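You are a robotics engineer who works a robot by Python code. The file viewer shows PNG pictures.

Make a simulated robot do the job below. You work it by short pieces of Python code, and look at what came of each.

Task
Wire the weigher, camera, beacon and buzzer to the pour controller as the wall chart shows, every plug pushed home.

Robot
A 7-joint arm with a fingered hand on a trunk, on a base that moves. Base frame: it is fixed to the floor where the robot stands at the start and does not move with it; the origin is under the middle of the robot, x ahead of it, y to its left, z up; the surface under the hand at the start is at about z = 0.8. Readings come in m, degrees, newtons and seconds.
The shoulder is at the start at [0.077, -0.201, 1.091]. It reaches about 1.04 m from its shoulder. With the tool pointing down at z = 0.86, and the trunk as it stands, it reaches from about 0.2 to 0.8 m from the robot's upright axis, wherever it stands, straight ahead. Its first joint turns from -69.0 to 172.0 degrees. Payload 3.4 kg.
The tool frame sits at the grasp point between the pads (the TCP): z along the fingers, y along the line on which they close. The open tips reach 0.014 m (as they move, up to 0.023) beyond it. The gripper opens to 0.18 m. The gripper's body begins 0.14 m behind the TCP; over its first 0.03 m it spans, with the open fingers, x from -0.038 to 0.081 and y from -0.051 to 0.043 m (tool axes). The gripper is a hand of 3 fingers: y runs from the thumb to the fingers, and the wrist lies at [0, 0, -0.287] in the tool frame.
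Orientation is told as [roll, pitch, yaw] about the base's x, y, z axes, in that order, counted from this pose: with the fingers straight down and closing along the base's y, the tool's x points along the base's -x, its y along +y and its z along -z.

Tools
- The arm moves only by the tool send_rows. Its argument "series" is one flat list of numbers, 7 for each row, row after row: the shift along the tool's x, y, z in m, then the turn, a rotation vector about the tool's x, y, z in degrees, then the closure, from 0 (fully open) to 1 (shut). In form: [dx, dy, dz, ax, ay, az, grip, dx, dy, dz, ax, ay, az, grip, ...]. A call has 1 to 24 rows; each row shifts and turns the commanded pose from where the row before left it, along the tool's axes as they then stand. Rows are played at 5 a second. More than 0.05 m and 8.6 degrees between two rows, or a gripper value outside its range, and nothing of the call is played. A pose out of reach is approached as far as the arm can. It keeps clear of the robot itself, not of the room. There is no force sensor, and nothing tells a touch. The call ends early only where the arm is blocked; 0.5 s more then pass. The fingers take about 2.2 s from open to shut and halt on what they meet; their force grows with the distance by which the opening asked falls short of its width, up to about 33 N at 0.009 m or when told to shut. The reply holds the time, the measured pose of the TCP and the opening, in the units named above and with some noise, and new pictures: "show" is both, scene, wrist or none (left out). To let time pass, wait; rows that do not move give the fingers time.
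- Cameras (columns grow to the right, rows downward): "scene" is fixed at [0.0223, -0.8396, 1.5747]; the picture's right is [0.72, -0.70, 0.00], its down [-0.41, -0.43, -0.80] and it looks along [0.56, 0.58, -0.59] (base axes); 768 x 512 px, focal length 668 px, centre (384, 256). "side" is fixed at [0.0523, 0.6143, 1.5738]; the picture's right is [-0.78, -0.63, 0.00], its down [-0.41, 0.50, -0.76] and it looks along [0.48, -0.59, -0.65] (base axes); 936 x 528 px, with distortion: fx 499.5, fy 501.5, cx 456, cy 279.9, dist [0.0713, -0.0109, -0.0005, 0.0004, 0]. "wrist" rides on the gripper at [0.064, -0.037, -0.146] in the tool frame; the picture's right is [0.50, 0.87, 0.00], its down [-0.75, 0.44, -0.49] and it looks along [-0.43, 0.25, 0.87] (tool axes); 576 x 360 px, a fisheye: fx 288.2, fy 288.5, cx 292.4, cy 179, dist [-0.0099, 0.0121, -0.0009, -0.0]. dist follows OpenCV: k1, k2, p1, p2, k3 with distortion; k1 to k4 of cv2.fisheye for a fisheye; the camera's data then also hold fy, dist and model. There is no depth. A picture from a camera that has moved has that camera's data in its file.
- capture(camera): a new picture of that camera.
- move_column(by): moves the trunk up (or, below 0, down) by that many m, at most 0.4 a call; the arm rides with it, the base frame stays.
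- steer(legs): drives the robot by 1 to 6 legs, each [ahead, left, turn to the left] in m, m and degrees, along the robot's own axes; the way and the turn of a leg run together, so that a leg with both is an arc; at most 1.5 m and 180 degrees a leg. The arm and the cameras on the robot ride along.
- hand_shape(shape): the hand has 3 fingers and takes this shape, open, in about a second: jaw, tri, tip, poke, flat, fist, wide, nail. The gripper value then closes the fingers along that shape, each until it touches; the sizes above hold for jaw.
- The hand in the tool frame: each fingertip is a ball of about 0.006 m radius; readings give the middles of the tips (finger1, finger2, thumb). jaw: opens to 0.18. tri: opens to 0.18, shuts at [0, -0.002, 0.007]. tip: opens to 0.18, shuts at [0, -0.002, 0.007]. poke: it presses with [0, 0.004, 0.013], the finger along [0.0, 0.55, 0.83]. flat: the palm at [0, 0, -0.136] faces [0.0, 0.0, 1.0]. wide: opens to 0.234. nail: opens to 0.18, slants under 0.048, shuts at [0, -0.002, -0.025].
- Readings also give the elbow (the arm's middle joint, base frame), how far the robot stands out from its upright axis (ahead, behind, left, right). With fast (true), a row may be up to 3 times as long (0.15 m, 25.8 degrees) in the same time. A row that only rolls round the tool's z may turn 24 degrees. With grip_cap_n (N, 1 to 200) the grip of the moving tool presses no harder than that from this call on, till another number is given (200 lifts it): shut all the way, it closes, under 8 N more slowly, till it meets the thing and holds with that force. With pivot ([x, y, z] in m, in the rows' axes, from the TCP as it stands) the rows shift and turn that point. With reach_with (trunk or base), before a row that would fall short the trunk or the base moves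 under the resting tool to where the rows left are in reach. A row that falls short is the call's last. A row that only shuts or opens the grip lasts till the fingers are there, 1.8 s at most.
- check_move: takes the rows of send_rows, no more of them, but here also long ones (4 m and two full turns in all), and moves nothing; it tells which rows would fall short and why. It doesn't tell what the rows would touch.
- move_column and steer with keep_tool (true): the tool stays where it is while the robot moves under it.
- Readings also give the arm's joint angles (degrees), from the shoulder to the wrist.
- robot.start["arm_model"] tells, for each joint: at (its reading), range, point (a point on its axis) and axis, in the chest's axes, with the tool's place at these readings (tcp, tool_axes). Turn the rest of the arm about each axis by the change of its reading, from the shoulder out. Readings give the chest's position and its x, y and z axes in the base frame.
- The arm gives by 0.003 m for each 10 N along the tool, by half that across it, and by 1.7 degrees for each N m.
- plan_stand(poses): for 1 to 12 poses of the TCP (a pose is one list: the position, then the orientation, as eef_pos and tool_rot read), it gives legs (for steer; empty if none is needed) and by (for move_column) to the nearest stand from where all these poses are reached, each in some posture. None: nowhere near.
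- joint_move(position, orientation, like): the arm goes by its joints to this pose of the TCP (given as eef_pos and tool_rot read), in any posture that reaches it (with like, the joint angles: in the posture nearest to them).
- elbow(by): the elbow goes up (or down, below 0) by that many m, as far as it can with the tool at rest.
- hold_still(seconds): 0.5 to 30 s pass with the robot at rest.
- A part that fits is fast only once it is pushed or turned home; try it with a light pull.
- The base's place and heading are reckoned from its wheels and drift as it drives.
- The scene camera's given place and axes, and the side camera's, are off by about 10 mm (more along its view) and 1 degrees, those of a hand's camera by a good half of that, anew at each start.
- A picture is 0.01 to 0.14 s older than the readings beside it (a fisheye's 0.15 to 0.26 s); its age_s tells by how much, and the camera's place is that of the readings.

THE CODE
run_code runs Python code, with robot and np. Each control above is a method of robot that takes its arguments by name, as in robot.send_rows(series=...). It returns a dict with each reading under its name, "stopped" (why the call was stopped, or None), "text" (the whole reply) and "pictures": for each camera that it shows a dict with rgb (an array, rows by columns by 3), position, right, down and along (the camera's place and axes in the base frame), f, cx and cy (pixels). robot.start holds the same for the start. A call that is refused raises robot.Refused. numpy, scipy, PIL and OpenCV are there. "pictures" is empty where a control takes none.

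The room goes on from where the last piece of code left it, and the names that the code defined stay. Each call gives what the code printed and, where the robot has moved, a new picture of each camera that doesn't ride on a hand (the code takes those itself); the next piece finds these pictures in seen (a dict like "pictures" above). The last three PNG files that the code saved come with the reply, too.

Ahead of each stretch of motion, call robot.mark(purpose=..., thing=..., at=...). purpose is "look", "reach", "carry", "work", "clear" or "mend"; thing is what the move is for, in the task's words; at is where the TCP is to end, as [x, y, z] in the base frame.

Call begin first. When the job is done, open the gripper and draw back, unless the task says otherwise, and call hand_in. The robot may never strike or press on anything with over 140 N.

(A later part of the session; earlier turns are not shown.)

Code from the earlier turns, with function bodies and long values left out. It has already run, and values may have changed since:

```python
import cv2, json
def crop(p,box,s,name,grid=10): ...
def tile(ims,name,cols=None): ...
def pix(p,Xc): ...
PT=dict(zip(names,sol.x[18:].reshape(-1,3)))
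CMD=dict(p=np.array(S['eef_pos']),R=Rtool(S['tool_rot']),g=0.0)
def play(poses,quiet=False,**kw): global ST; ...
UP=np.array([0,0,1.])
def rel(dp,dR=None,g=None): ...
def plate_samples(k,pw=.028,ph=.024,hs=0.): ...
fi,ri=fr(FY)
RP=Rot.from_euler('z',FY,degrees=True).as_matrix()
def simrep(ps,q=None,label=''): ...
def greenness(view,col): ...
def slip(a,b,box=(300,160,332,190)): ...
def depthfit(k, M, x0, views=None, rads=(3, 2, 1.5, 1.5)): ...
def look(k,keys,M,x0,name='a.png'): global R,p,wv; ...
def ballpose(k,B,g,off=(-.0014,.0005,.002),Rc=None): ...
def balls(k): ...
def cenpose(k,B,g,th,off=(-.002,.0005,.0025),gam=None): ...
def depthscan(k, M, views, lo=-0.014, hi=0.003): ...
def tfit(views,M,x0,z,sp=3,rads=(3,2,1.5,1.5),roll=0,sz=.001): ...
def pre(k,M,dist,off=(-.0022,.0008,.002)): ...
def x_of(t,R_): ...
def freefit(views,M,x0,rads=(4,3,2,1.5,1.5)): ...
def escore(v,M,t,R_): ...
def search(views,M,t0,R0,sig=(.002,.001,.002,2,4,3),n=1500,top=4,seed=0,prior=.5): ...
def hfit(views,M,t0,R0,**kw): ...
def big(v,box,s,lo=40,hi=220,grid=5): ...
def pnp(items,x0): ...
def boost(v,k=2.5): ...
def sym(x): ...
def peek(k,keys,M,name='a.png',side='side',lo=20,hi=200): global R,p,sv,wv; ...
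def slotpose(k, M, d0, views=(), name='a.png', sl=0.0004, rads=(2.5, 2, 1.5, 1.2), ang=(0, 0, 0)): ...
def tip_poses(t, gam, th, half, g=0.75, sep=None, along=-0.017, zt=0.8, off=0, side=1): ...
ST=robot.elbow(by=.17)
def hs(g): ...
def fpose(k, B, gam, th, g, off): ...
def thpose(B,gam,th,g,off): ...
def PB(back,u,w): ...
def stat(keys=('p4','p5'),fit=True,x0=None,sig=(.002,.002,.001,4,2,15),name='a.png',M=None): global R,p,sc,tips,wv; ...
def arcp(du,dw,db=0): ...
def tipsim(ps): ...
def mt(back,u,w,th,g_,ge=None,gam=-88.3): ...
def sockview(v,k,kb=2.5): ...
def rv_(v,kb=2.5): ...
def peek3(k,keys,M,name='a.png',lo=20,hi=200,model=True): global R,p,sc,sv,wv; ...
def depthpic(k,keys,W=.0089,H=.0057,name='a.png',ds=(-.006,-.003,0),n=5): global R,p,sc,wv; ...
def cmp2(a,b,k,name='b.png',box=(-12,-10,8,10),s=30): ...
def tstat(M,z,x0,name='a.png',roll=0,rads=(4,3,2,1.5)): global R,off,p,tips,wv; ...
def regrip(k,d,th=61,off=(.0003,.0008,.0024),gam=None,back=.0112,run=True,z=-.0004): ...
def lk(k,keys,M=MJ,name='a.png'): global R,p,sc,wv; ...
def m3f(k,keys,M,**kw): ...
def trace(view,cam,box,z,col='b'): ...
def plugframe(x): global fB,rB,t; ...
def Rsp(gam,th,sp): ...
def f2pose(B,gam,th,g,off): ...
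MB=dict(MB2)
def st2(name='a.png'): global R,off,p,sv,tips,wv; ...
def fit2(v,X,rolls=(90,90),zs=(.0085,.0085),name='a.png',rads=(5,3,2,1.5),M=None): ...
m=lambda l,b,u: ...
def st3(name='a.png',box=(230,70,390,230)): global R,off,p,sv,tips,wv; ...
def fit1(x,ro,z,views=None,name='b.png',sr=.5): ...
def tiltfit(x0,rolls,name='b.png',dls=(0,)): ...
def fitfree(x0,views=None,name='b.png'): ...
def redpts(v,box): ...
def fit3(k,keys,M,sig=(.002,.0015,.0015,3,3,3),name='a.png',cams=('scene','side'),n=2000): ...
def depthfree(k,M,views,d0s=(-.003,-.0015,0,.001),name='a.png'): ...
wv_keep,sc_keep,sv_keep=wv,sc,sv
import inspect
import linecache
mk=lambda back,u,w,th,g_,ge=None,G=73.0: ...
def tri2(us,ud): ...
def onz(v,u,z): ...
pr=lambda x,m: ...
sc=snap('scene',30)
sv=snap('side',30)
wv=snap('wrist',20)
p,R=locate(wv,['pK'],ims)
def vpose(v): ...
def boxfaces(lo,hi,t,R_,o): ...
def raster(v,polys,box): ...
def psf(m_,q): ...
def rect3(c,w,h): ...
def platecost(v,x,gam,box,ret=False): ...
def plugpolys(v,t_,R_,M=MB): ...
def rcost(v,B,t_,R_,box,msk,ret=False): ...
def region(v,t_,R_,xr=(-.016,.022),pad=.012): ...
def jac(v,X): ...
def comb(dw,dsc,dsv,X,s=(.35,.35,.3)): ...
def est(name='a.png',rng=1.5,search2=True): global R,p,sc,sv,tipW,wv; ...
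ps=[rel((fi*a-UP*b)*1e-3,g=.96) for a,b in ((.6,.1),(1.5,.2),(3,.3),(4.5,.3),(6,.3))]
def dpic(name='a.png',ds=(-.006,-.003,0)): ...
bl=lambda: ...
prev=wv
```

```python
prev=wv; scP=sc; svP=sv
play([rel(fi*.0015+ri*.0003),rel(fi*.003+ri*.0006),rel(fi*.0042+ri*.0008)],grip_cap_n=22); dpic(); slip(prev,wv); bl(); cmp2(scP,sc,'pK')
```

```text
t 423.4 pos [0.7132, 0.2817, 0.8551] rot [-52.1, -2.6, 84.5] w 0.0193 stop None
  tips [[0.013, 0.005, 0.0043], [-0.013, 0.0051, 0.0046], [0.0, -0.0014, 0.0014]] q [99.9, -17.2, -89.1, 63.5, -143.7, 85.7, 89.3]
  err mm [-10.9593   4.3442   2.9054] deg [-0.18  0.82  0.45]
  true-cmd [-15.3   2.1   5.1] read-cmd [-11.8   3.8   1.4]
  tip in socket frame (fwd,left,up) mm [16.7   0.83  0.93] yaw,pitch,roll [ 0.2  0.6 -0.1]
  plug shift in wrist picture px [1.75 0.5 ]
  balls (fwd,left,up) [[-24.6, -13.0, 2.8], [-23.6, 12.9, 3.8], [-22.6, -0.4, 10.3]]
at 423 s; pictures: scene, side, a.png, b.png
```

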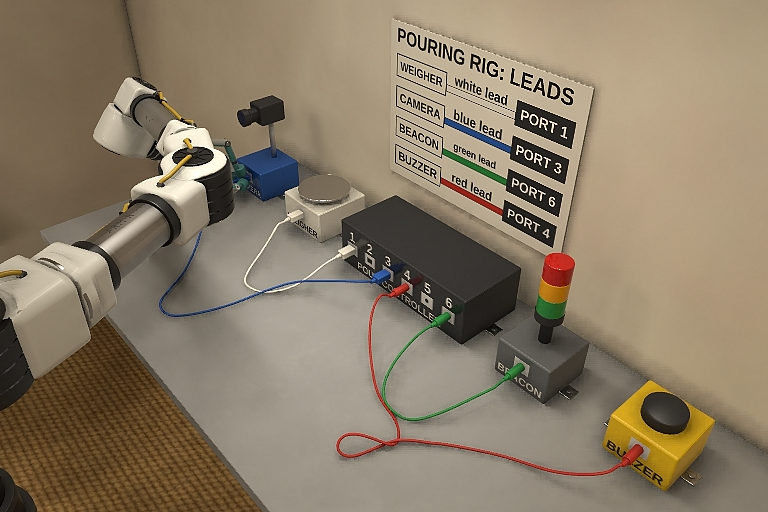

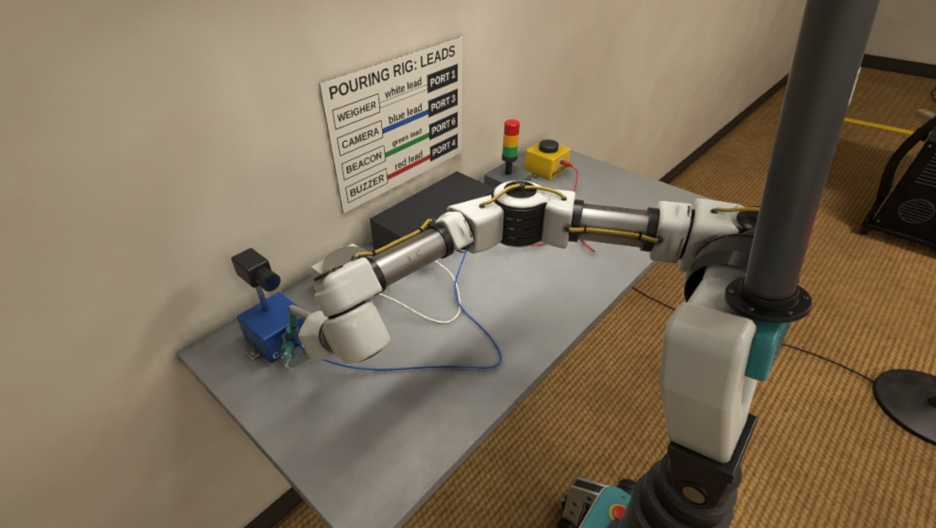

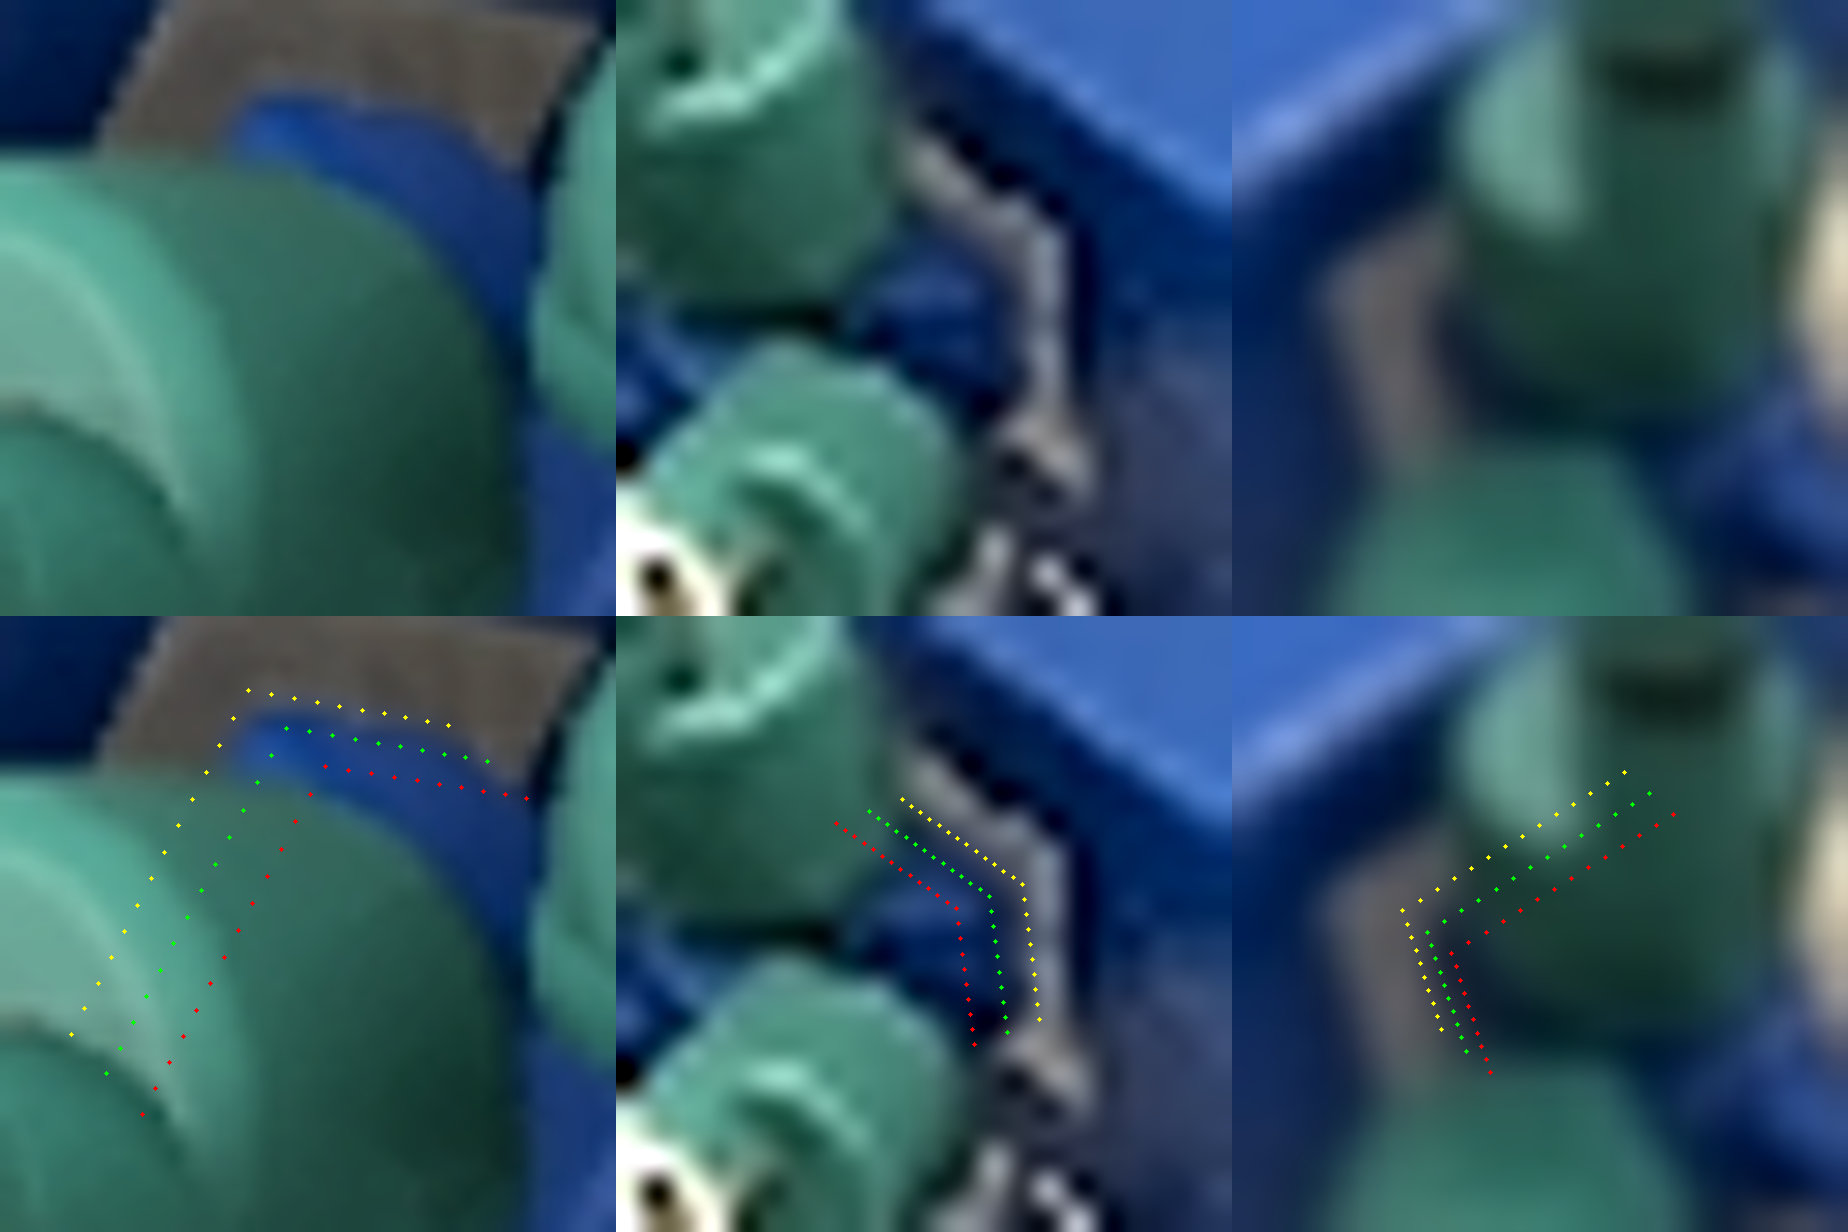

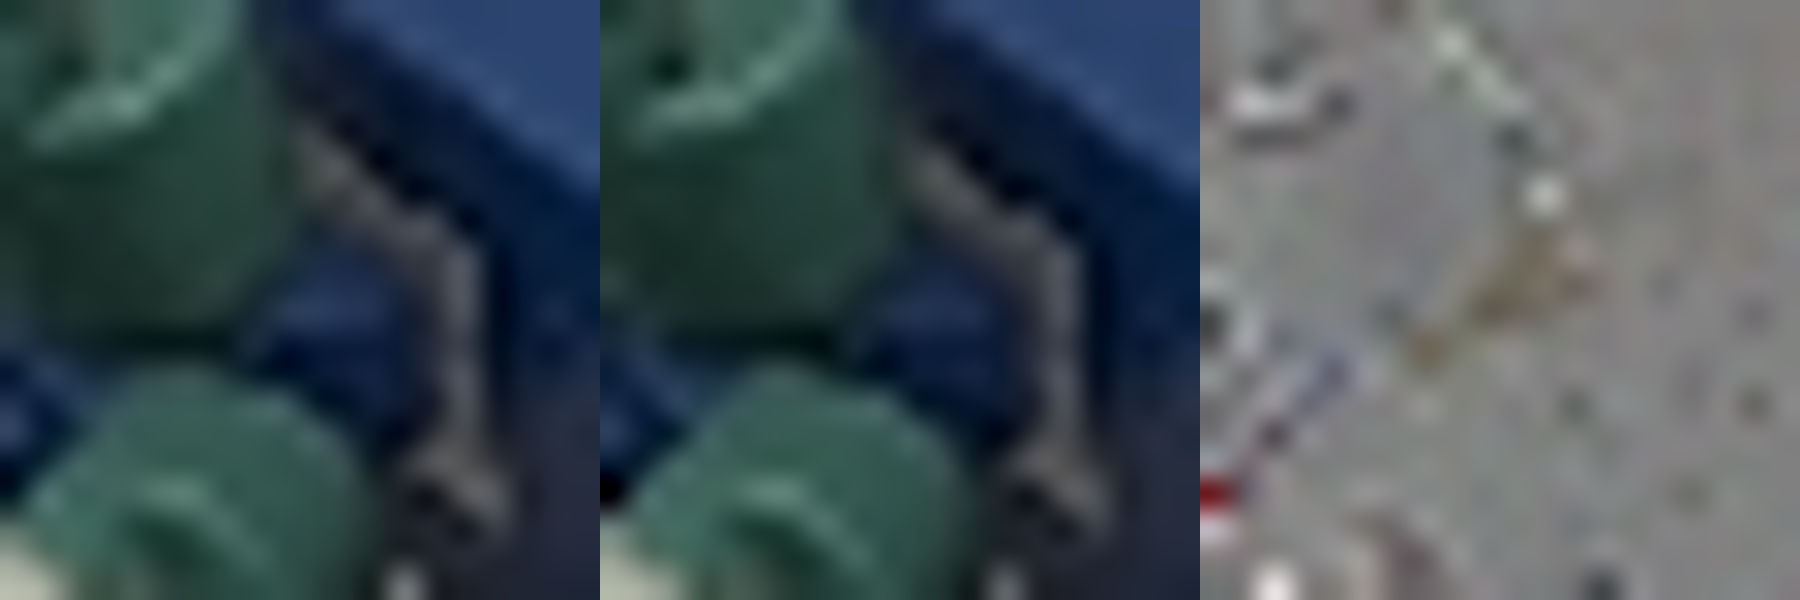

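```python
out=[]
for k,v,h,s in (('p3',wv_keep,22,14),('p3',sc_keep,14,22),('p3',sv_keep,11,28),('pK',wv,22,14),('pK',sc,11,28),('pK',sv,11,28)):
    o,Rc=vpose(v); u=pix(v,(PT[k]-.004*fi-o)@Rc)[0].round().astype(int); b=np.array([u[0]-h,u[1]-h,u[0]+h,u[1]+h]); im=big(v,b,s,10,150,0)
    sg=-1 if v['cam']=='side' else 1
    for d,col in zip((-.003,0),((0,255,0),(255,255,0))):
        X=np.array([PT[k]+d*fi+sg*ri*.0089+UP*z for z in np.linspace(-.0061,.0061,10)]+[PT[k]+d*fi+ri*y+UP*.0061 for y in np.linspace(-.0089,.0089,14)])
        for q in pix(v,(X-o)@Rc): cv2.circle(im,tuple(((q-b[:2]+.5)*s).astype(int)),2,col,-1)
    P_,_=plate_samples(k)
    for q in pix(v,(PT[k]+P_[:64]-o)@Rc): cv2.circle(im,tuple(((q-b[:2]+.5)*s).astype(int)),2,(255,0,0),-1)
    out.append(im)
tile(out,'a.png',3)
x=depthfree('pK',MB,[wv,sc,sv],name='b.png')
```

```text
body front [-0.18  0.31 -0.23] tip [ 0.32  0.3  -0.21] ypr [-0.3 -1.7 -2.2] sd [0.25 0.17 0.29] [0.3 0.6 1.2]
  body front [-0.1   0.34 -0.21] tip [ 0.4   0.33 -0.2 ] ypr [-0.2 -1.7 -2.1] sd [0.25 0.17 0.29] [0.3 0.6 1.2]
  body front [-0.    0.36 -0.28] tip [ 0.5   0.36 -0.26] ypr [-0.2 -1.5 -2.1] sd [0.26 0.16 0.28] [0.3 0.6 1.2]
  body front [ 0.08  0.37 -0.2 ] tip [ 0.58  0.39 -0.22] ypr [ 2.5  2.2 -0.4] sd [0.28 0.17 0.29] [0.4 0.6 1.1]
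at 423 s; pictures: a.png, b.png
```

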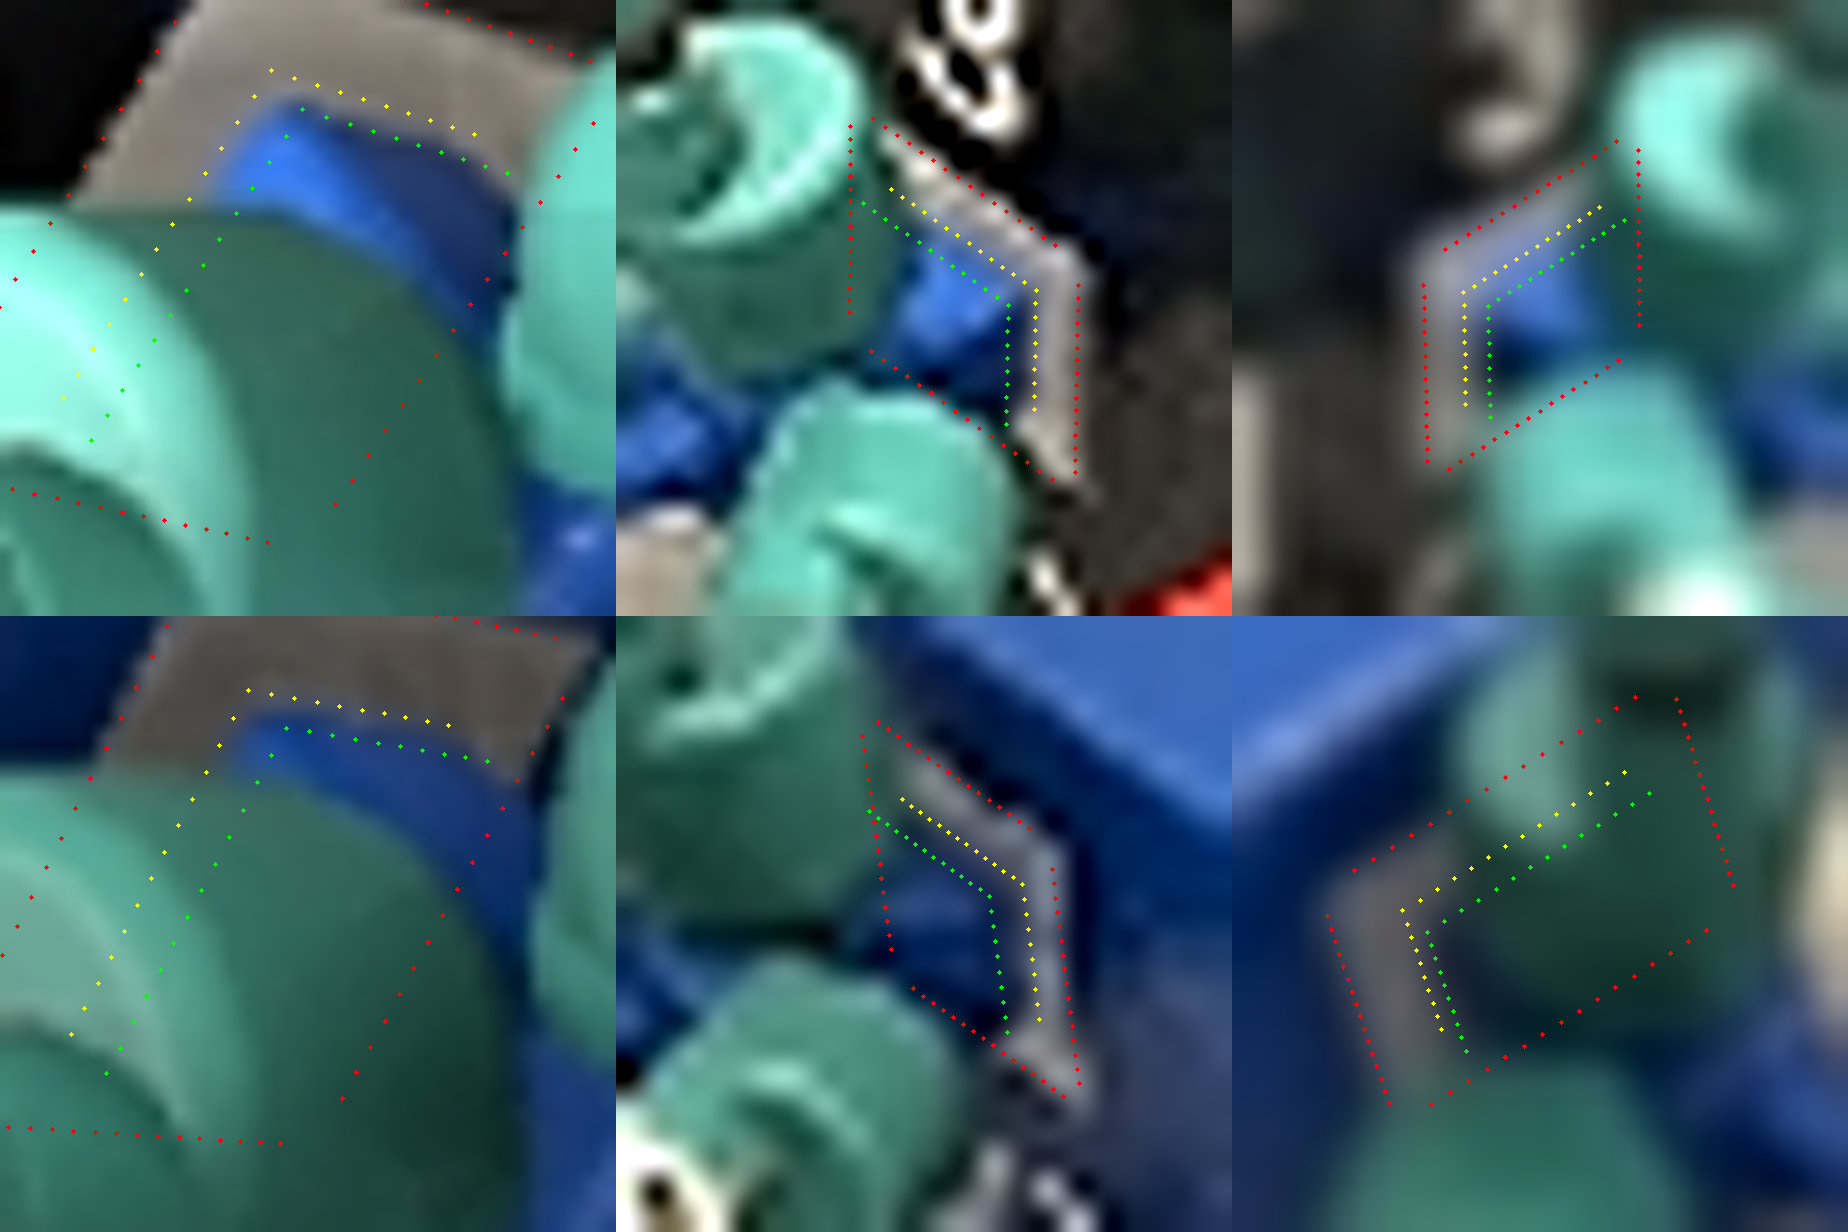

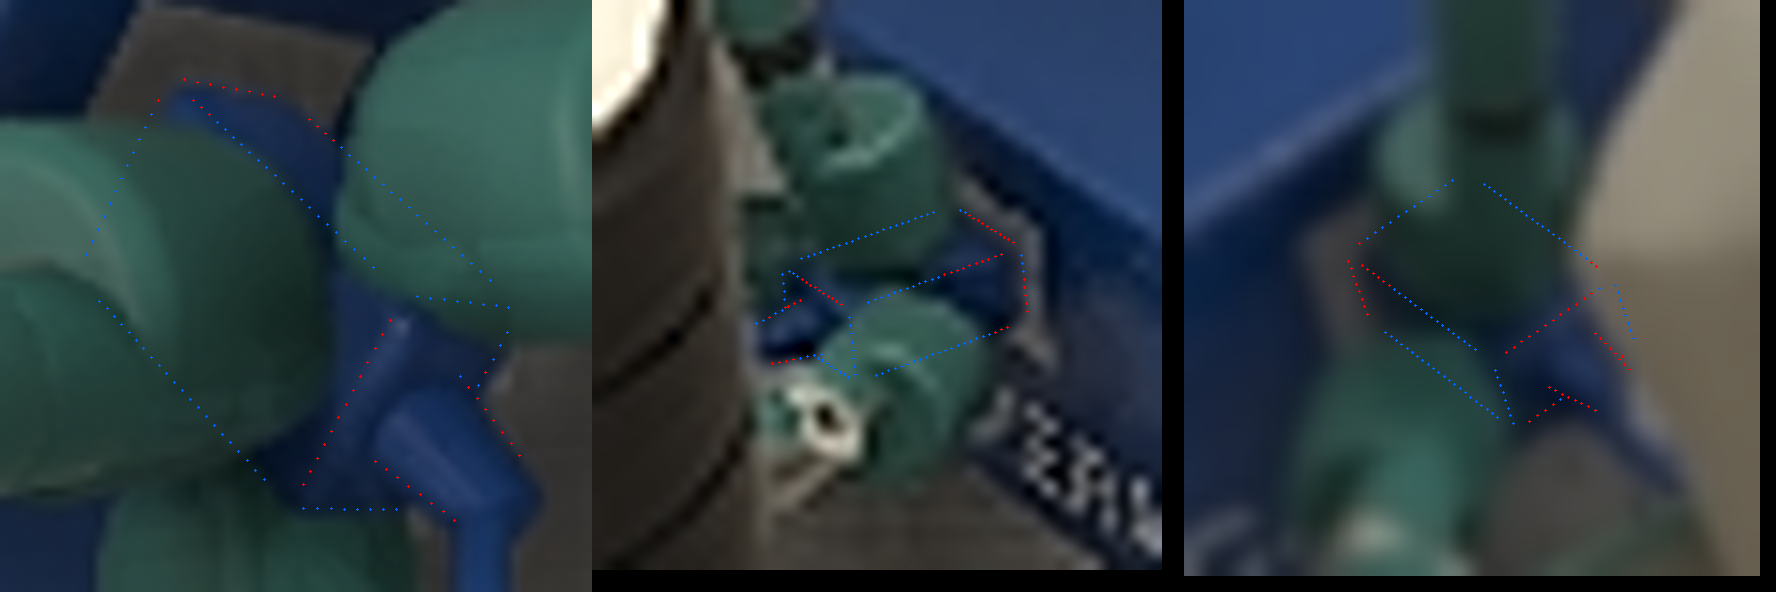

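```python
scH=sc; svH=sv; wvH=wv
ps=[rel(-fi*a*1e-3-ri*l*1e-3+UP*u*1e-3,g=.96) for a,l,u in ((3.5,.5,.2),(7.5,1.2,.5),(11,1.7,.8),(13,1.8,.9),(14.2,1.8,.9))]
play(ps,grip_cap_n=14); dpic(); bl(); cmp2(scH,sc,'pK')
x=depthfree('pK',MB,[wv,sc,sv],d0s=(-.003,-.0015,0),name='c.png'); import os; os.remove('c.png')
```

```text
t 424.8 pos [0.7093, 0.2816, 0.8544] rot [-52.6, -2.7, 84.1] w 0.0192 stop None
  tips [[0.0123, 0.0033, 0.0059], [-0.0127, 0.0041, 0.0059], [0.0, -0.0038, 0.002]] q [100.0, -17.3, -89.4, 64.7, -144.2, 86.8, 90.5]
  err mm [-0.8093  1.5094  1.3054] deg [-0.13  0.32  0.03]
  true-cmd [-4.9 -0.5  4. ] read-cmd [-1.2  1.3  0.6]
  tip in socket frame (fwd,left,up) mm [12.94 -0.21  1.14] yaw,pitch,roll [-0.1  0.1 -0.1]
  balls (fwd,left,up) [[-26.1, -13.3, 3.1], [-25.7, 11.8, 3.6], [-24.5, -1.4, 11.7]]
  body front [-0.77  0.11 -0.04] tip [-0.27  0.1  -0.03] ypr [-0.4 -1.8 -1.4] sd [0.25 0.16 0.3 ] [0.3 0.6 1.2]
  body front [-0.74  0.08 -0.11] tip [-0.24  0.08 -0.1 ] ypr [-0.4 -1.6 -1. ] sd [0.24 0.16 0.3 ] [0.3 0.6 1.3]
  body front [-0.4   0.32 -0.11] tip [ 0.1   0.34 -0.13] ypr [ 2.2  2.  -1.8] sd [0.29 0.16 0.3 ] [0.3 0.6 1.1]
at 425 s; pictures: scene, side, a.png, b.png
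```

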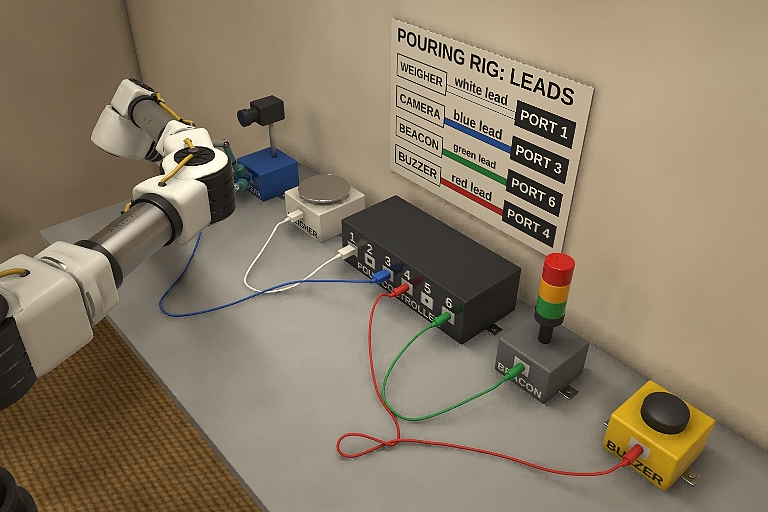

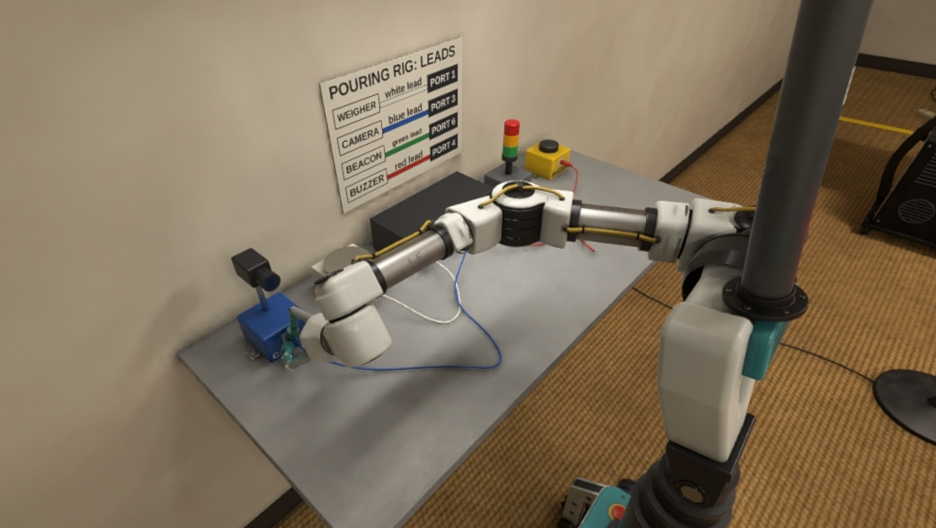

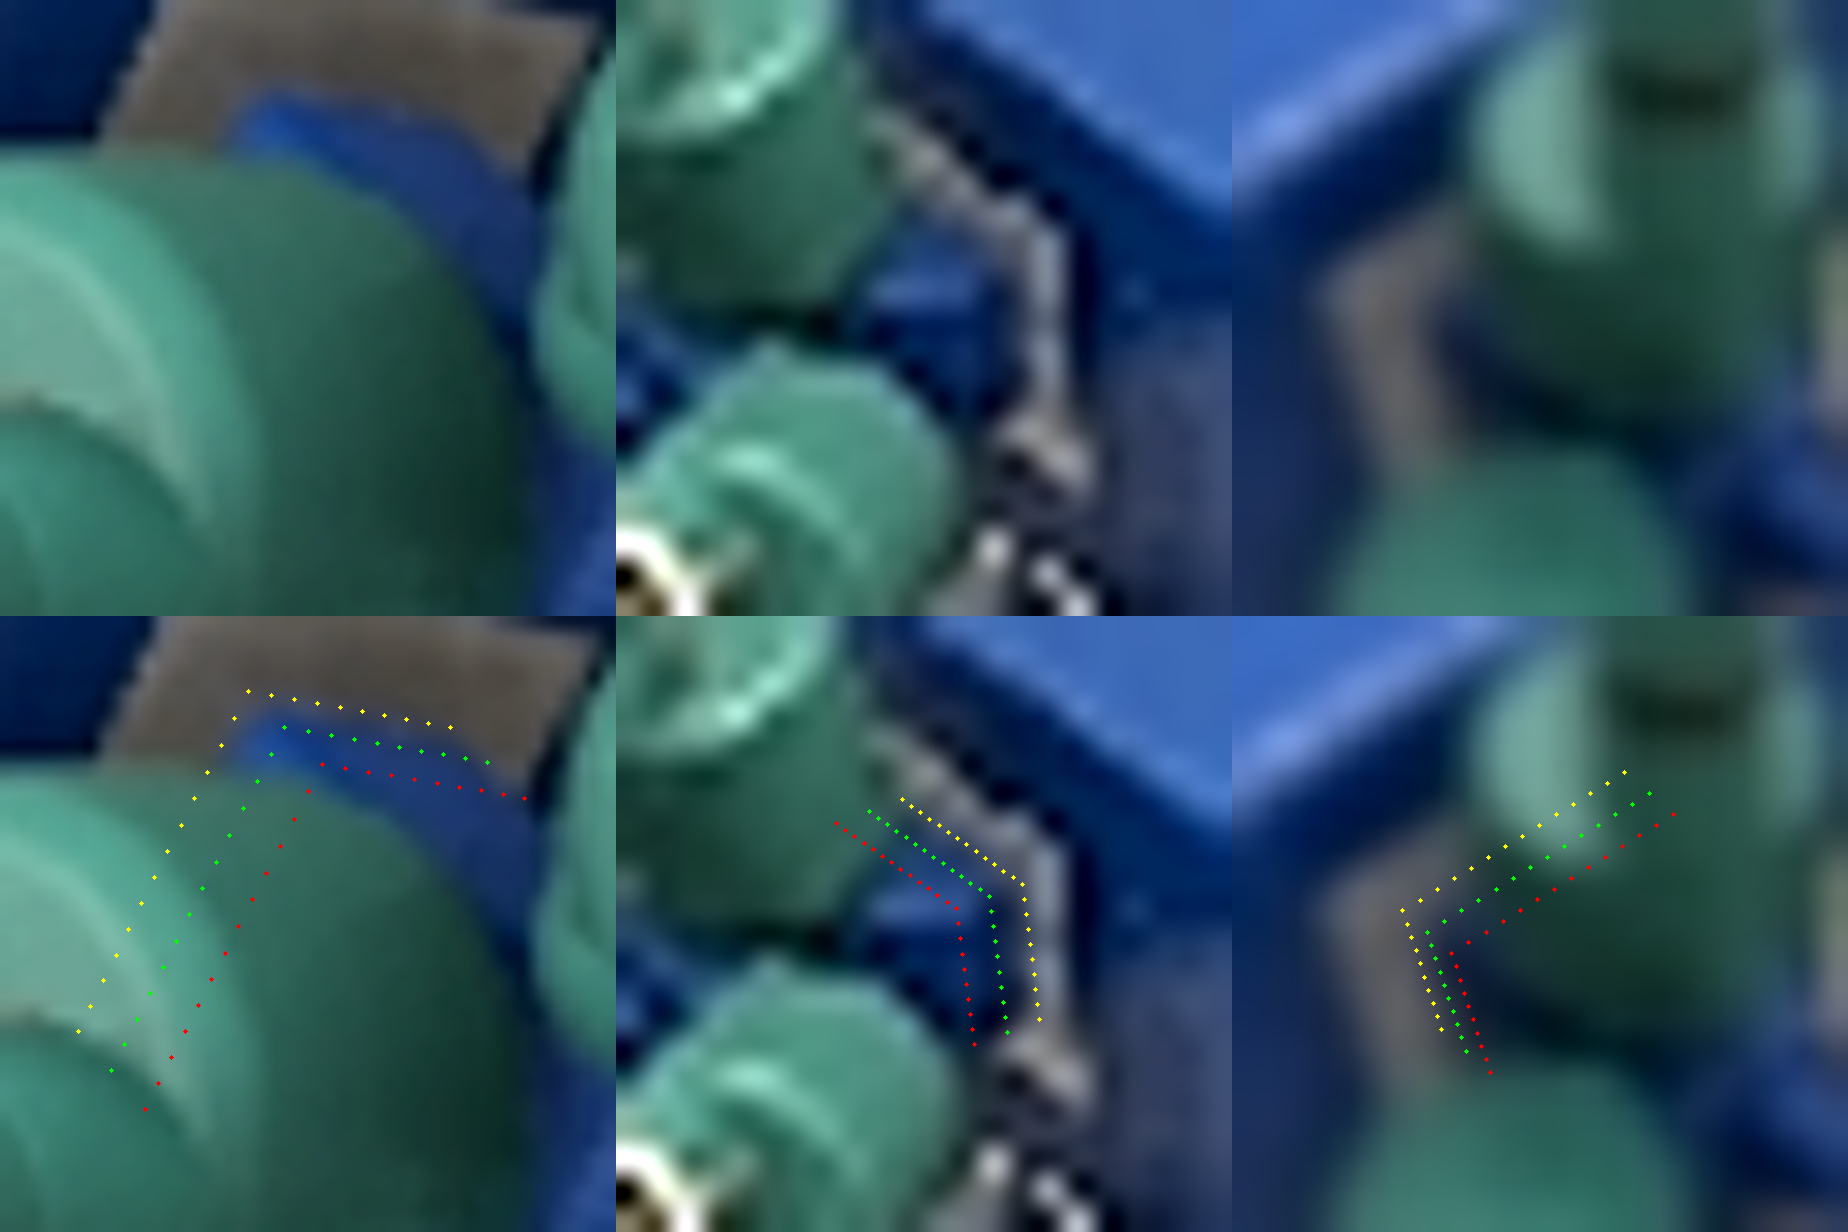

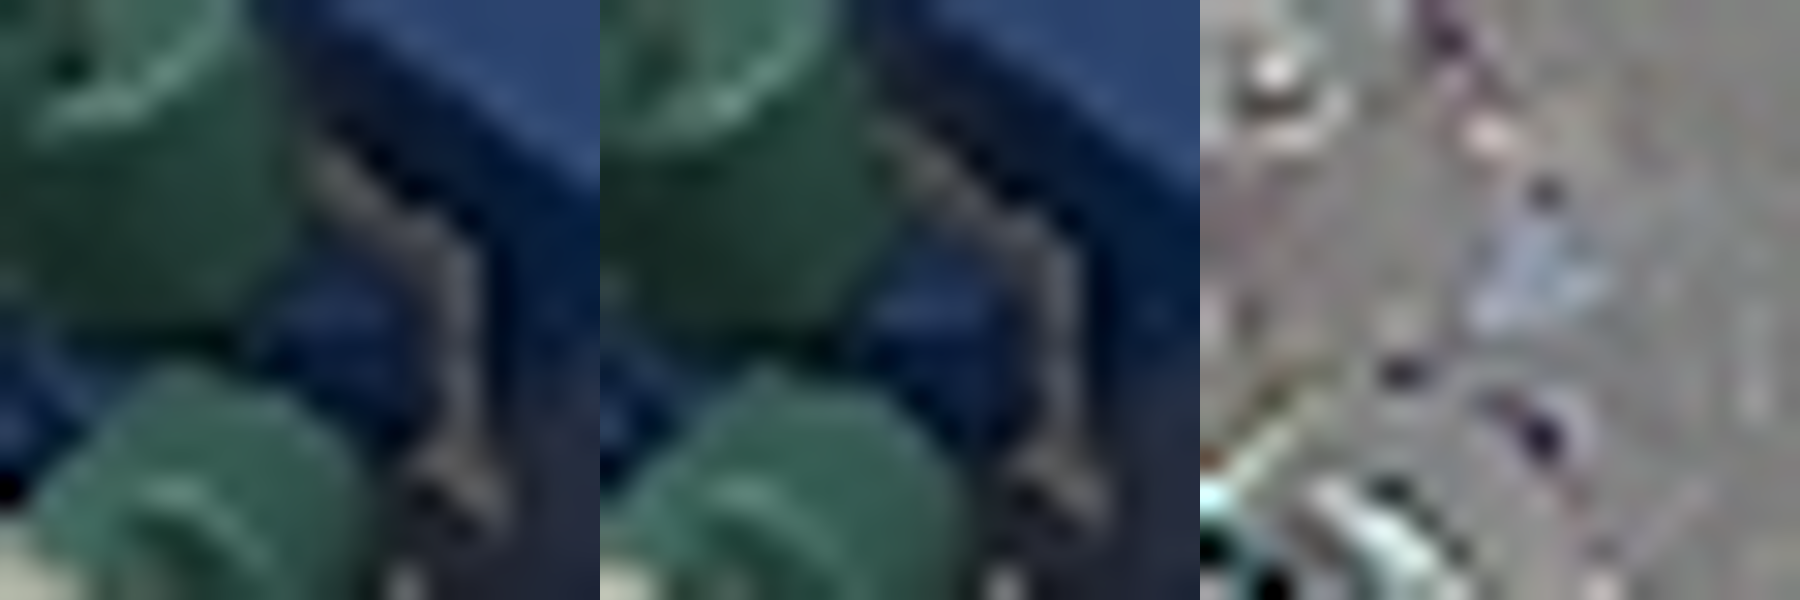

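```python
robot.mark(purpose='clear',thing='blue plug in the camera socket',at=[float(x) for x in CMD['p']-fi*.03+UP*.03])
ps=[rel(-fi*.0003+UP*.0003,g=.91),rel(-fi*.002+UP*.0015,g=.86),rel(-fi*.006+UP*.007,g=.83),rel(-fi*.013+UP*.015,g=.83),rel(-fi*.022+UP*.023,g=.82),rel(-fi*.03+UP*.03,g=.81)]
simrep(ps); play(ps)
dpic(); x=depthfree('pK',MB,[wv,sc,sv],d0s=(-.003,-.0015,0),name='c.png'); crop(wv,(160,40,460,330),4,'b.png',0);
```

```text
Traceback (most recent call last):
  File "code73", line 4, in simrep
    o=simarm(ST['joint angles'] if q is None else q,ps); Q=np.array([a[0] for a in o]); E=np.array([a[1][3] for a in o]); m=np.minimum(Q-LIM[:,0],LIM[:,1]-Q).min(0)
  File "code39", line 6, in simarm
    p,R,pts,J=jac(q,st); e=np.r_[P_-p,rv(R_@R.T)]; free=np.ones(7)
              ~~~^^^^^^
  File "code342", line 2, in jac
    o,Rc=vpose(v); f=lambda X:pix(v,(X-o)@Rc)[0]; return np.array([f(X+RP[:,i]*.001)-f(X) for i in range(3)]).T
         ~~~~~^^^
  File "code339", line 2, in vpose
    def vpose(v): return v['rpose'] if 'rpose' in v else cam_pose(v['cam'],v)
                                                                  ~^^^^^^^
IndexError: only integers, slices (`:`), ellipsis (`...`), numpy.newaxis (`None`) and integer or boolean arrays are valid indices
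at 425 s; pictures: none, as the robot has not moved
```

```python
import re,ast
jacpx=jac
for i in range(1,340):
    s=''.join(linecache.getlines('code%d'%i))
    if re.search(r'^def jac\(q',s,re.M):
        for nd in ast.parse(s).body:
            if isinstance(nd,ast.FunctionDef) and nd.name=='jac': src=ast.get_source_segment(s,nd); print(i)
exec(src,globals()); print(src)
simrep(ps)
play(ps)
dpic(); x=depthfree('pK',MB,[wv,sc,sv],d0s=(-.003,-.0015,0),name='c.png'); crop(wv,(160,40,460,330),4,'b.png',0);
```

```text
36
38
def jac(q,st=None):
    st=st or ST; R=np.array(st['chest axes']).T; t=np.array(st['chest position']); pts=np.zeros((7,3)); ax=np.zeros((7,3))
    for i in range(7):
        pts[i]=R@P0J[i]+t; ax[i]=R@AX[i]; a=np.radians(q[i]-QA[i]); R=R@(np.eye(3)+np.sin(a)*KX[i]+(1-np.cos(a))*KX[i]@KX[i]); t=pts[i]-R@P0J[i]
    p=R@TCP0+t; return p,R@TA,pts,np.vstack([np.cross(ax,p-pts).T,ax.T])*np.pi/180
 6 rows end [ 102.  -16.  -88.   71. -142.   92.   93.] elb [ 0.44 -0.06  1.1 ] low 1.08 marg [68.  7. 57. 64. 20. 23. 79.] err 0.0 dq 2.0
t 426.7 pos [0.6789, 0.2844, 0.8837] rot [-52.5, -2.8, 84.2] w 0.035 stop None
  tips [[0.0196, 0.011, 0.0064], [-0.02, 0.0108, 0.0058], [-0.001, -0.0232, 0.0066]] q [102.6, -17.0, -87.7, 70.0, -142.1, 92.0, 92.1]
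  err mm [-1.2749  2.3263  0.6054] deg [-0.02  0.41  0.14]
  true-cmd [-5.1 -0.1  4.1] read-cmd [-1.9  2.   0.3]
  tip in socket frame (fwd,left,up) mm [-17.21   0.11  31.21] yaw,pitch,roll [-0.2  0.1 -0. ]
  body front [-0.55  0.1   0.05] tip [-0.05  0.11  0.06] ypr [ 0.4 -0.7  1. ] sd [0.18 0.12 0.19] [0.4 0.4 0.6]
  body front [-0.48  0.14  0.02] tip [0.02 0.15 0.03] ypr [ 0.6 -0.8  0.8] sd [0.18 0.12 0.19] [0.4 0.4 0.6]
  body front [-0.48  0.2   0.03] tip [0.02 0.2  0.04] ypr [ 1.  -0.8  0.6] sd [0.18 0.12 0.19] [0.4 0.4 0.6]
at 427 s; pictures: scene, side, a.png, c.png, b.png
```

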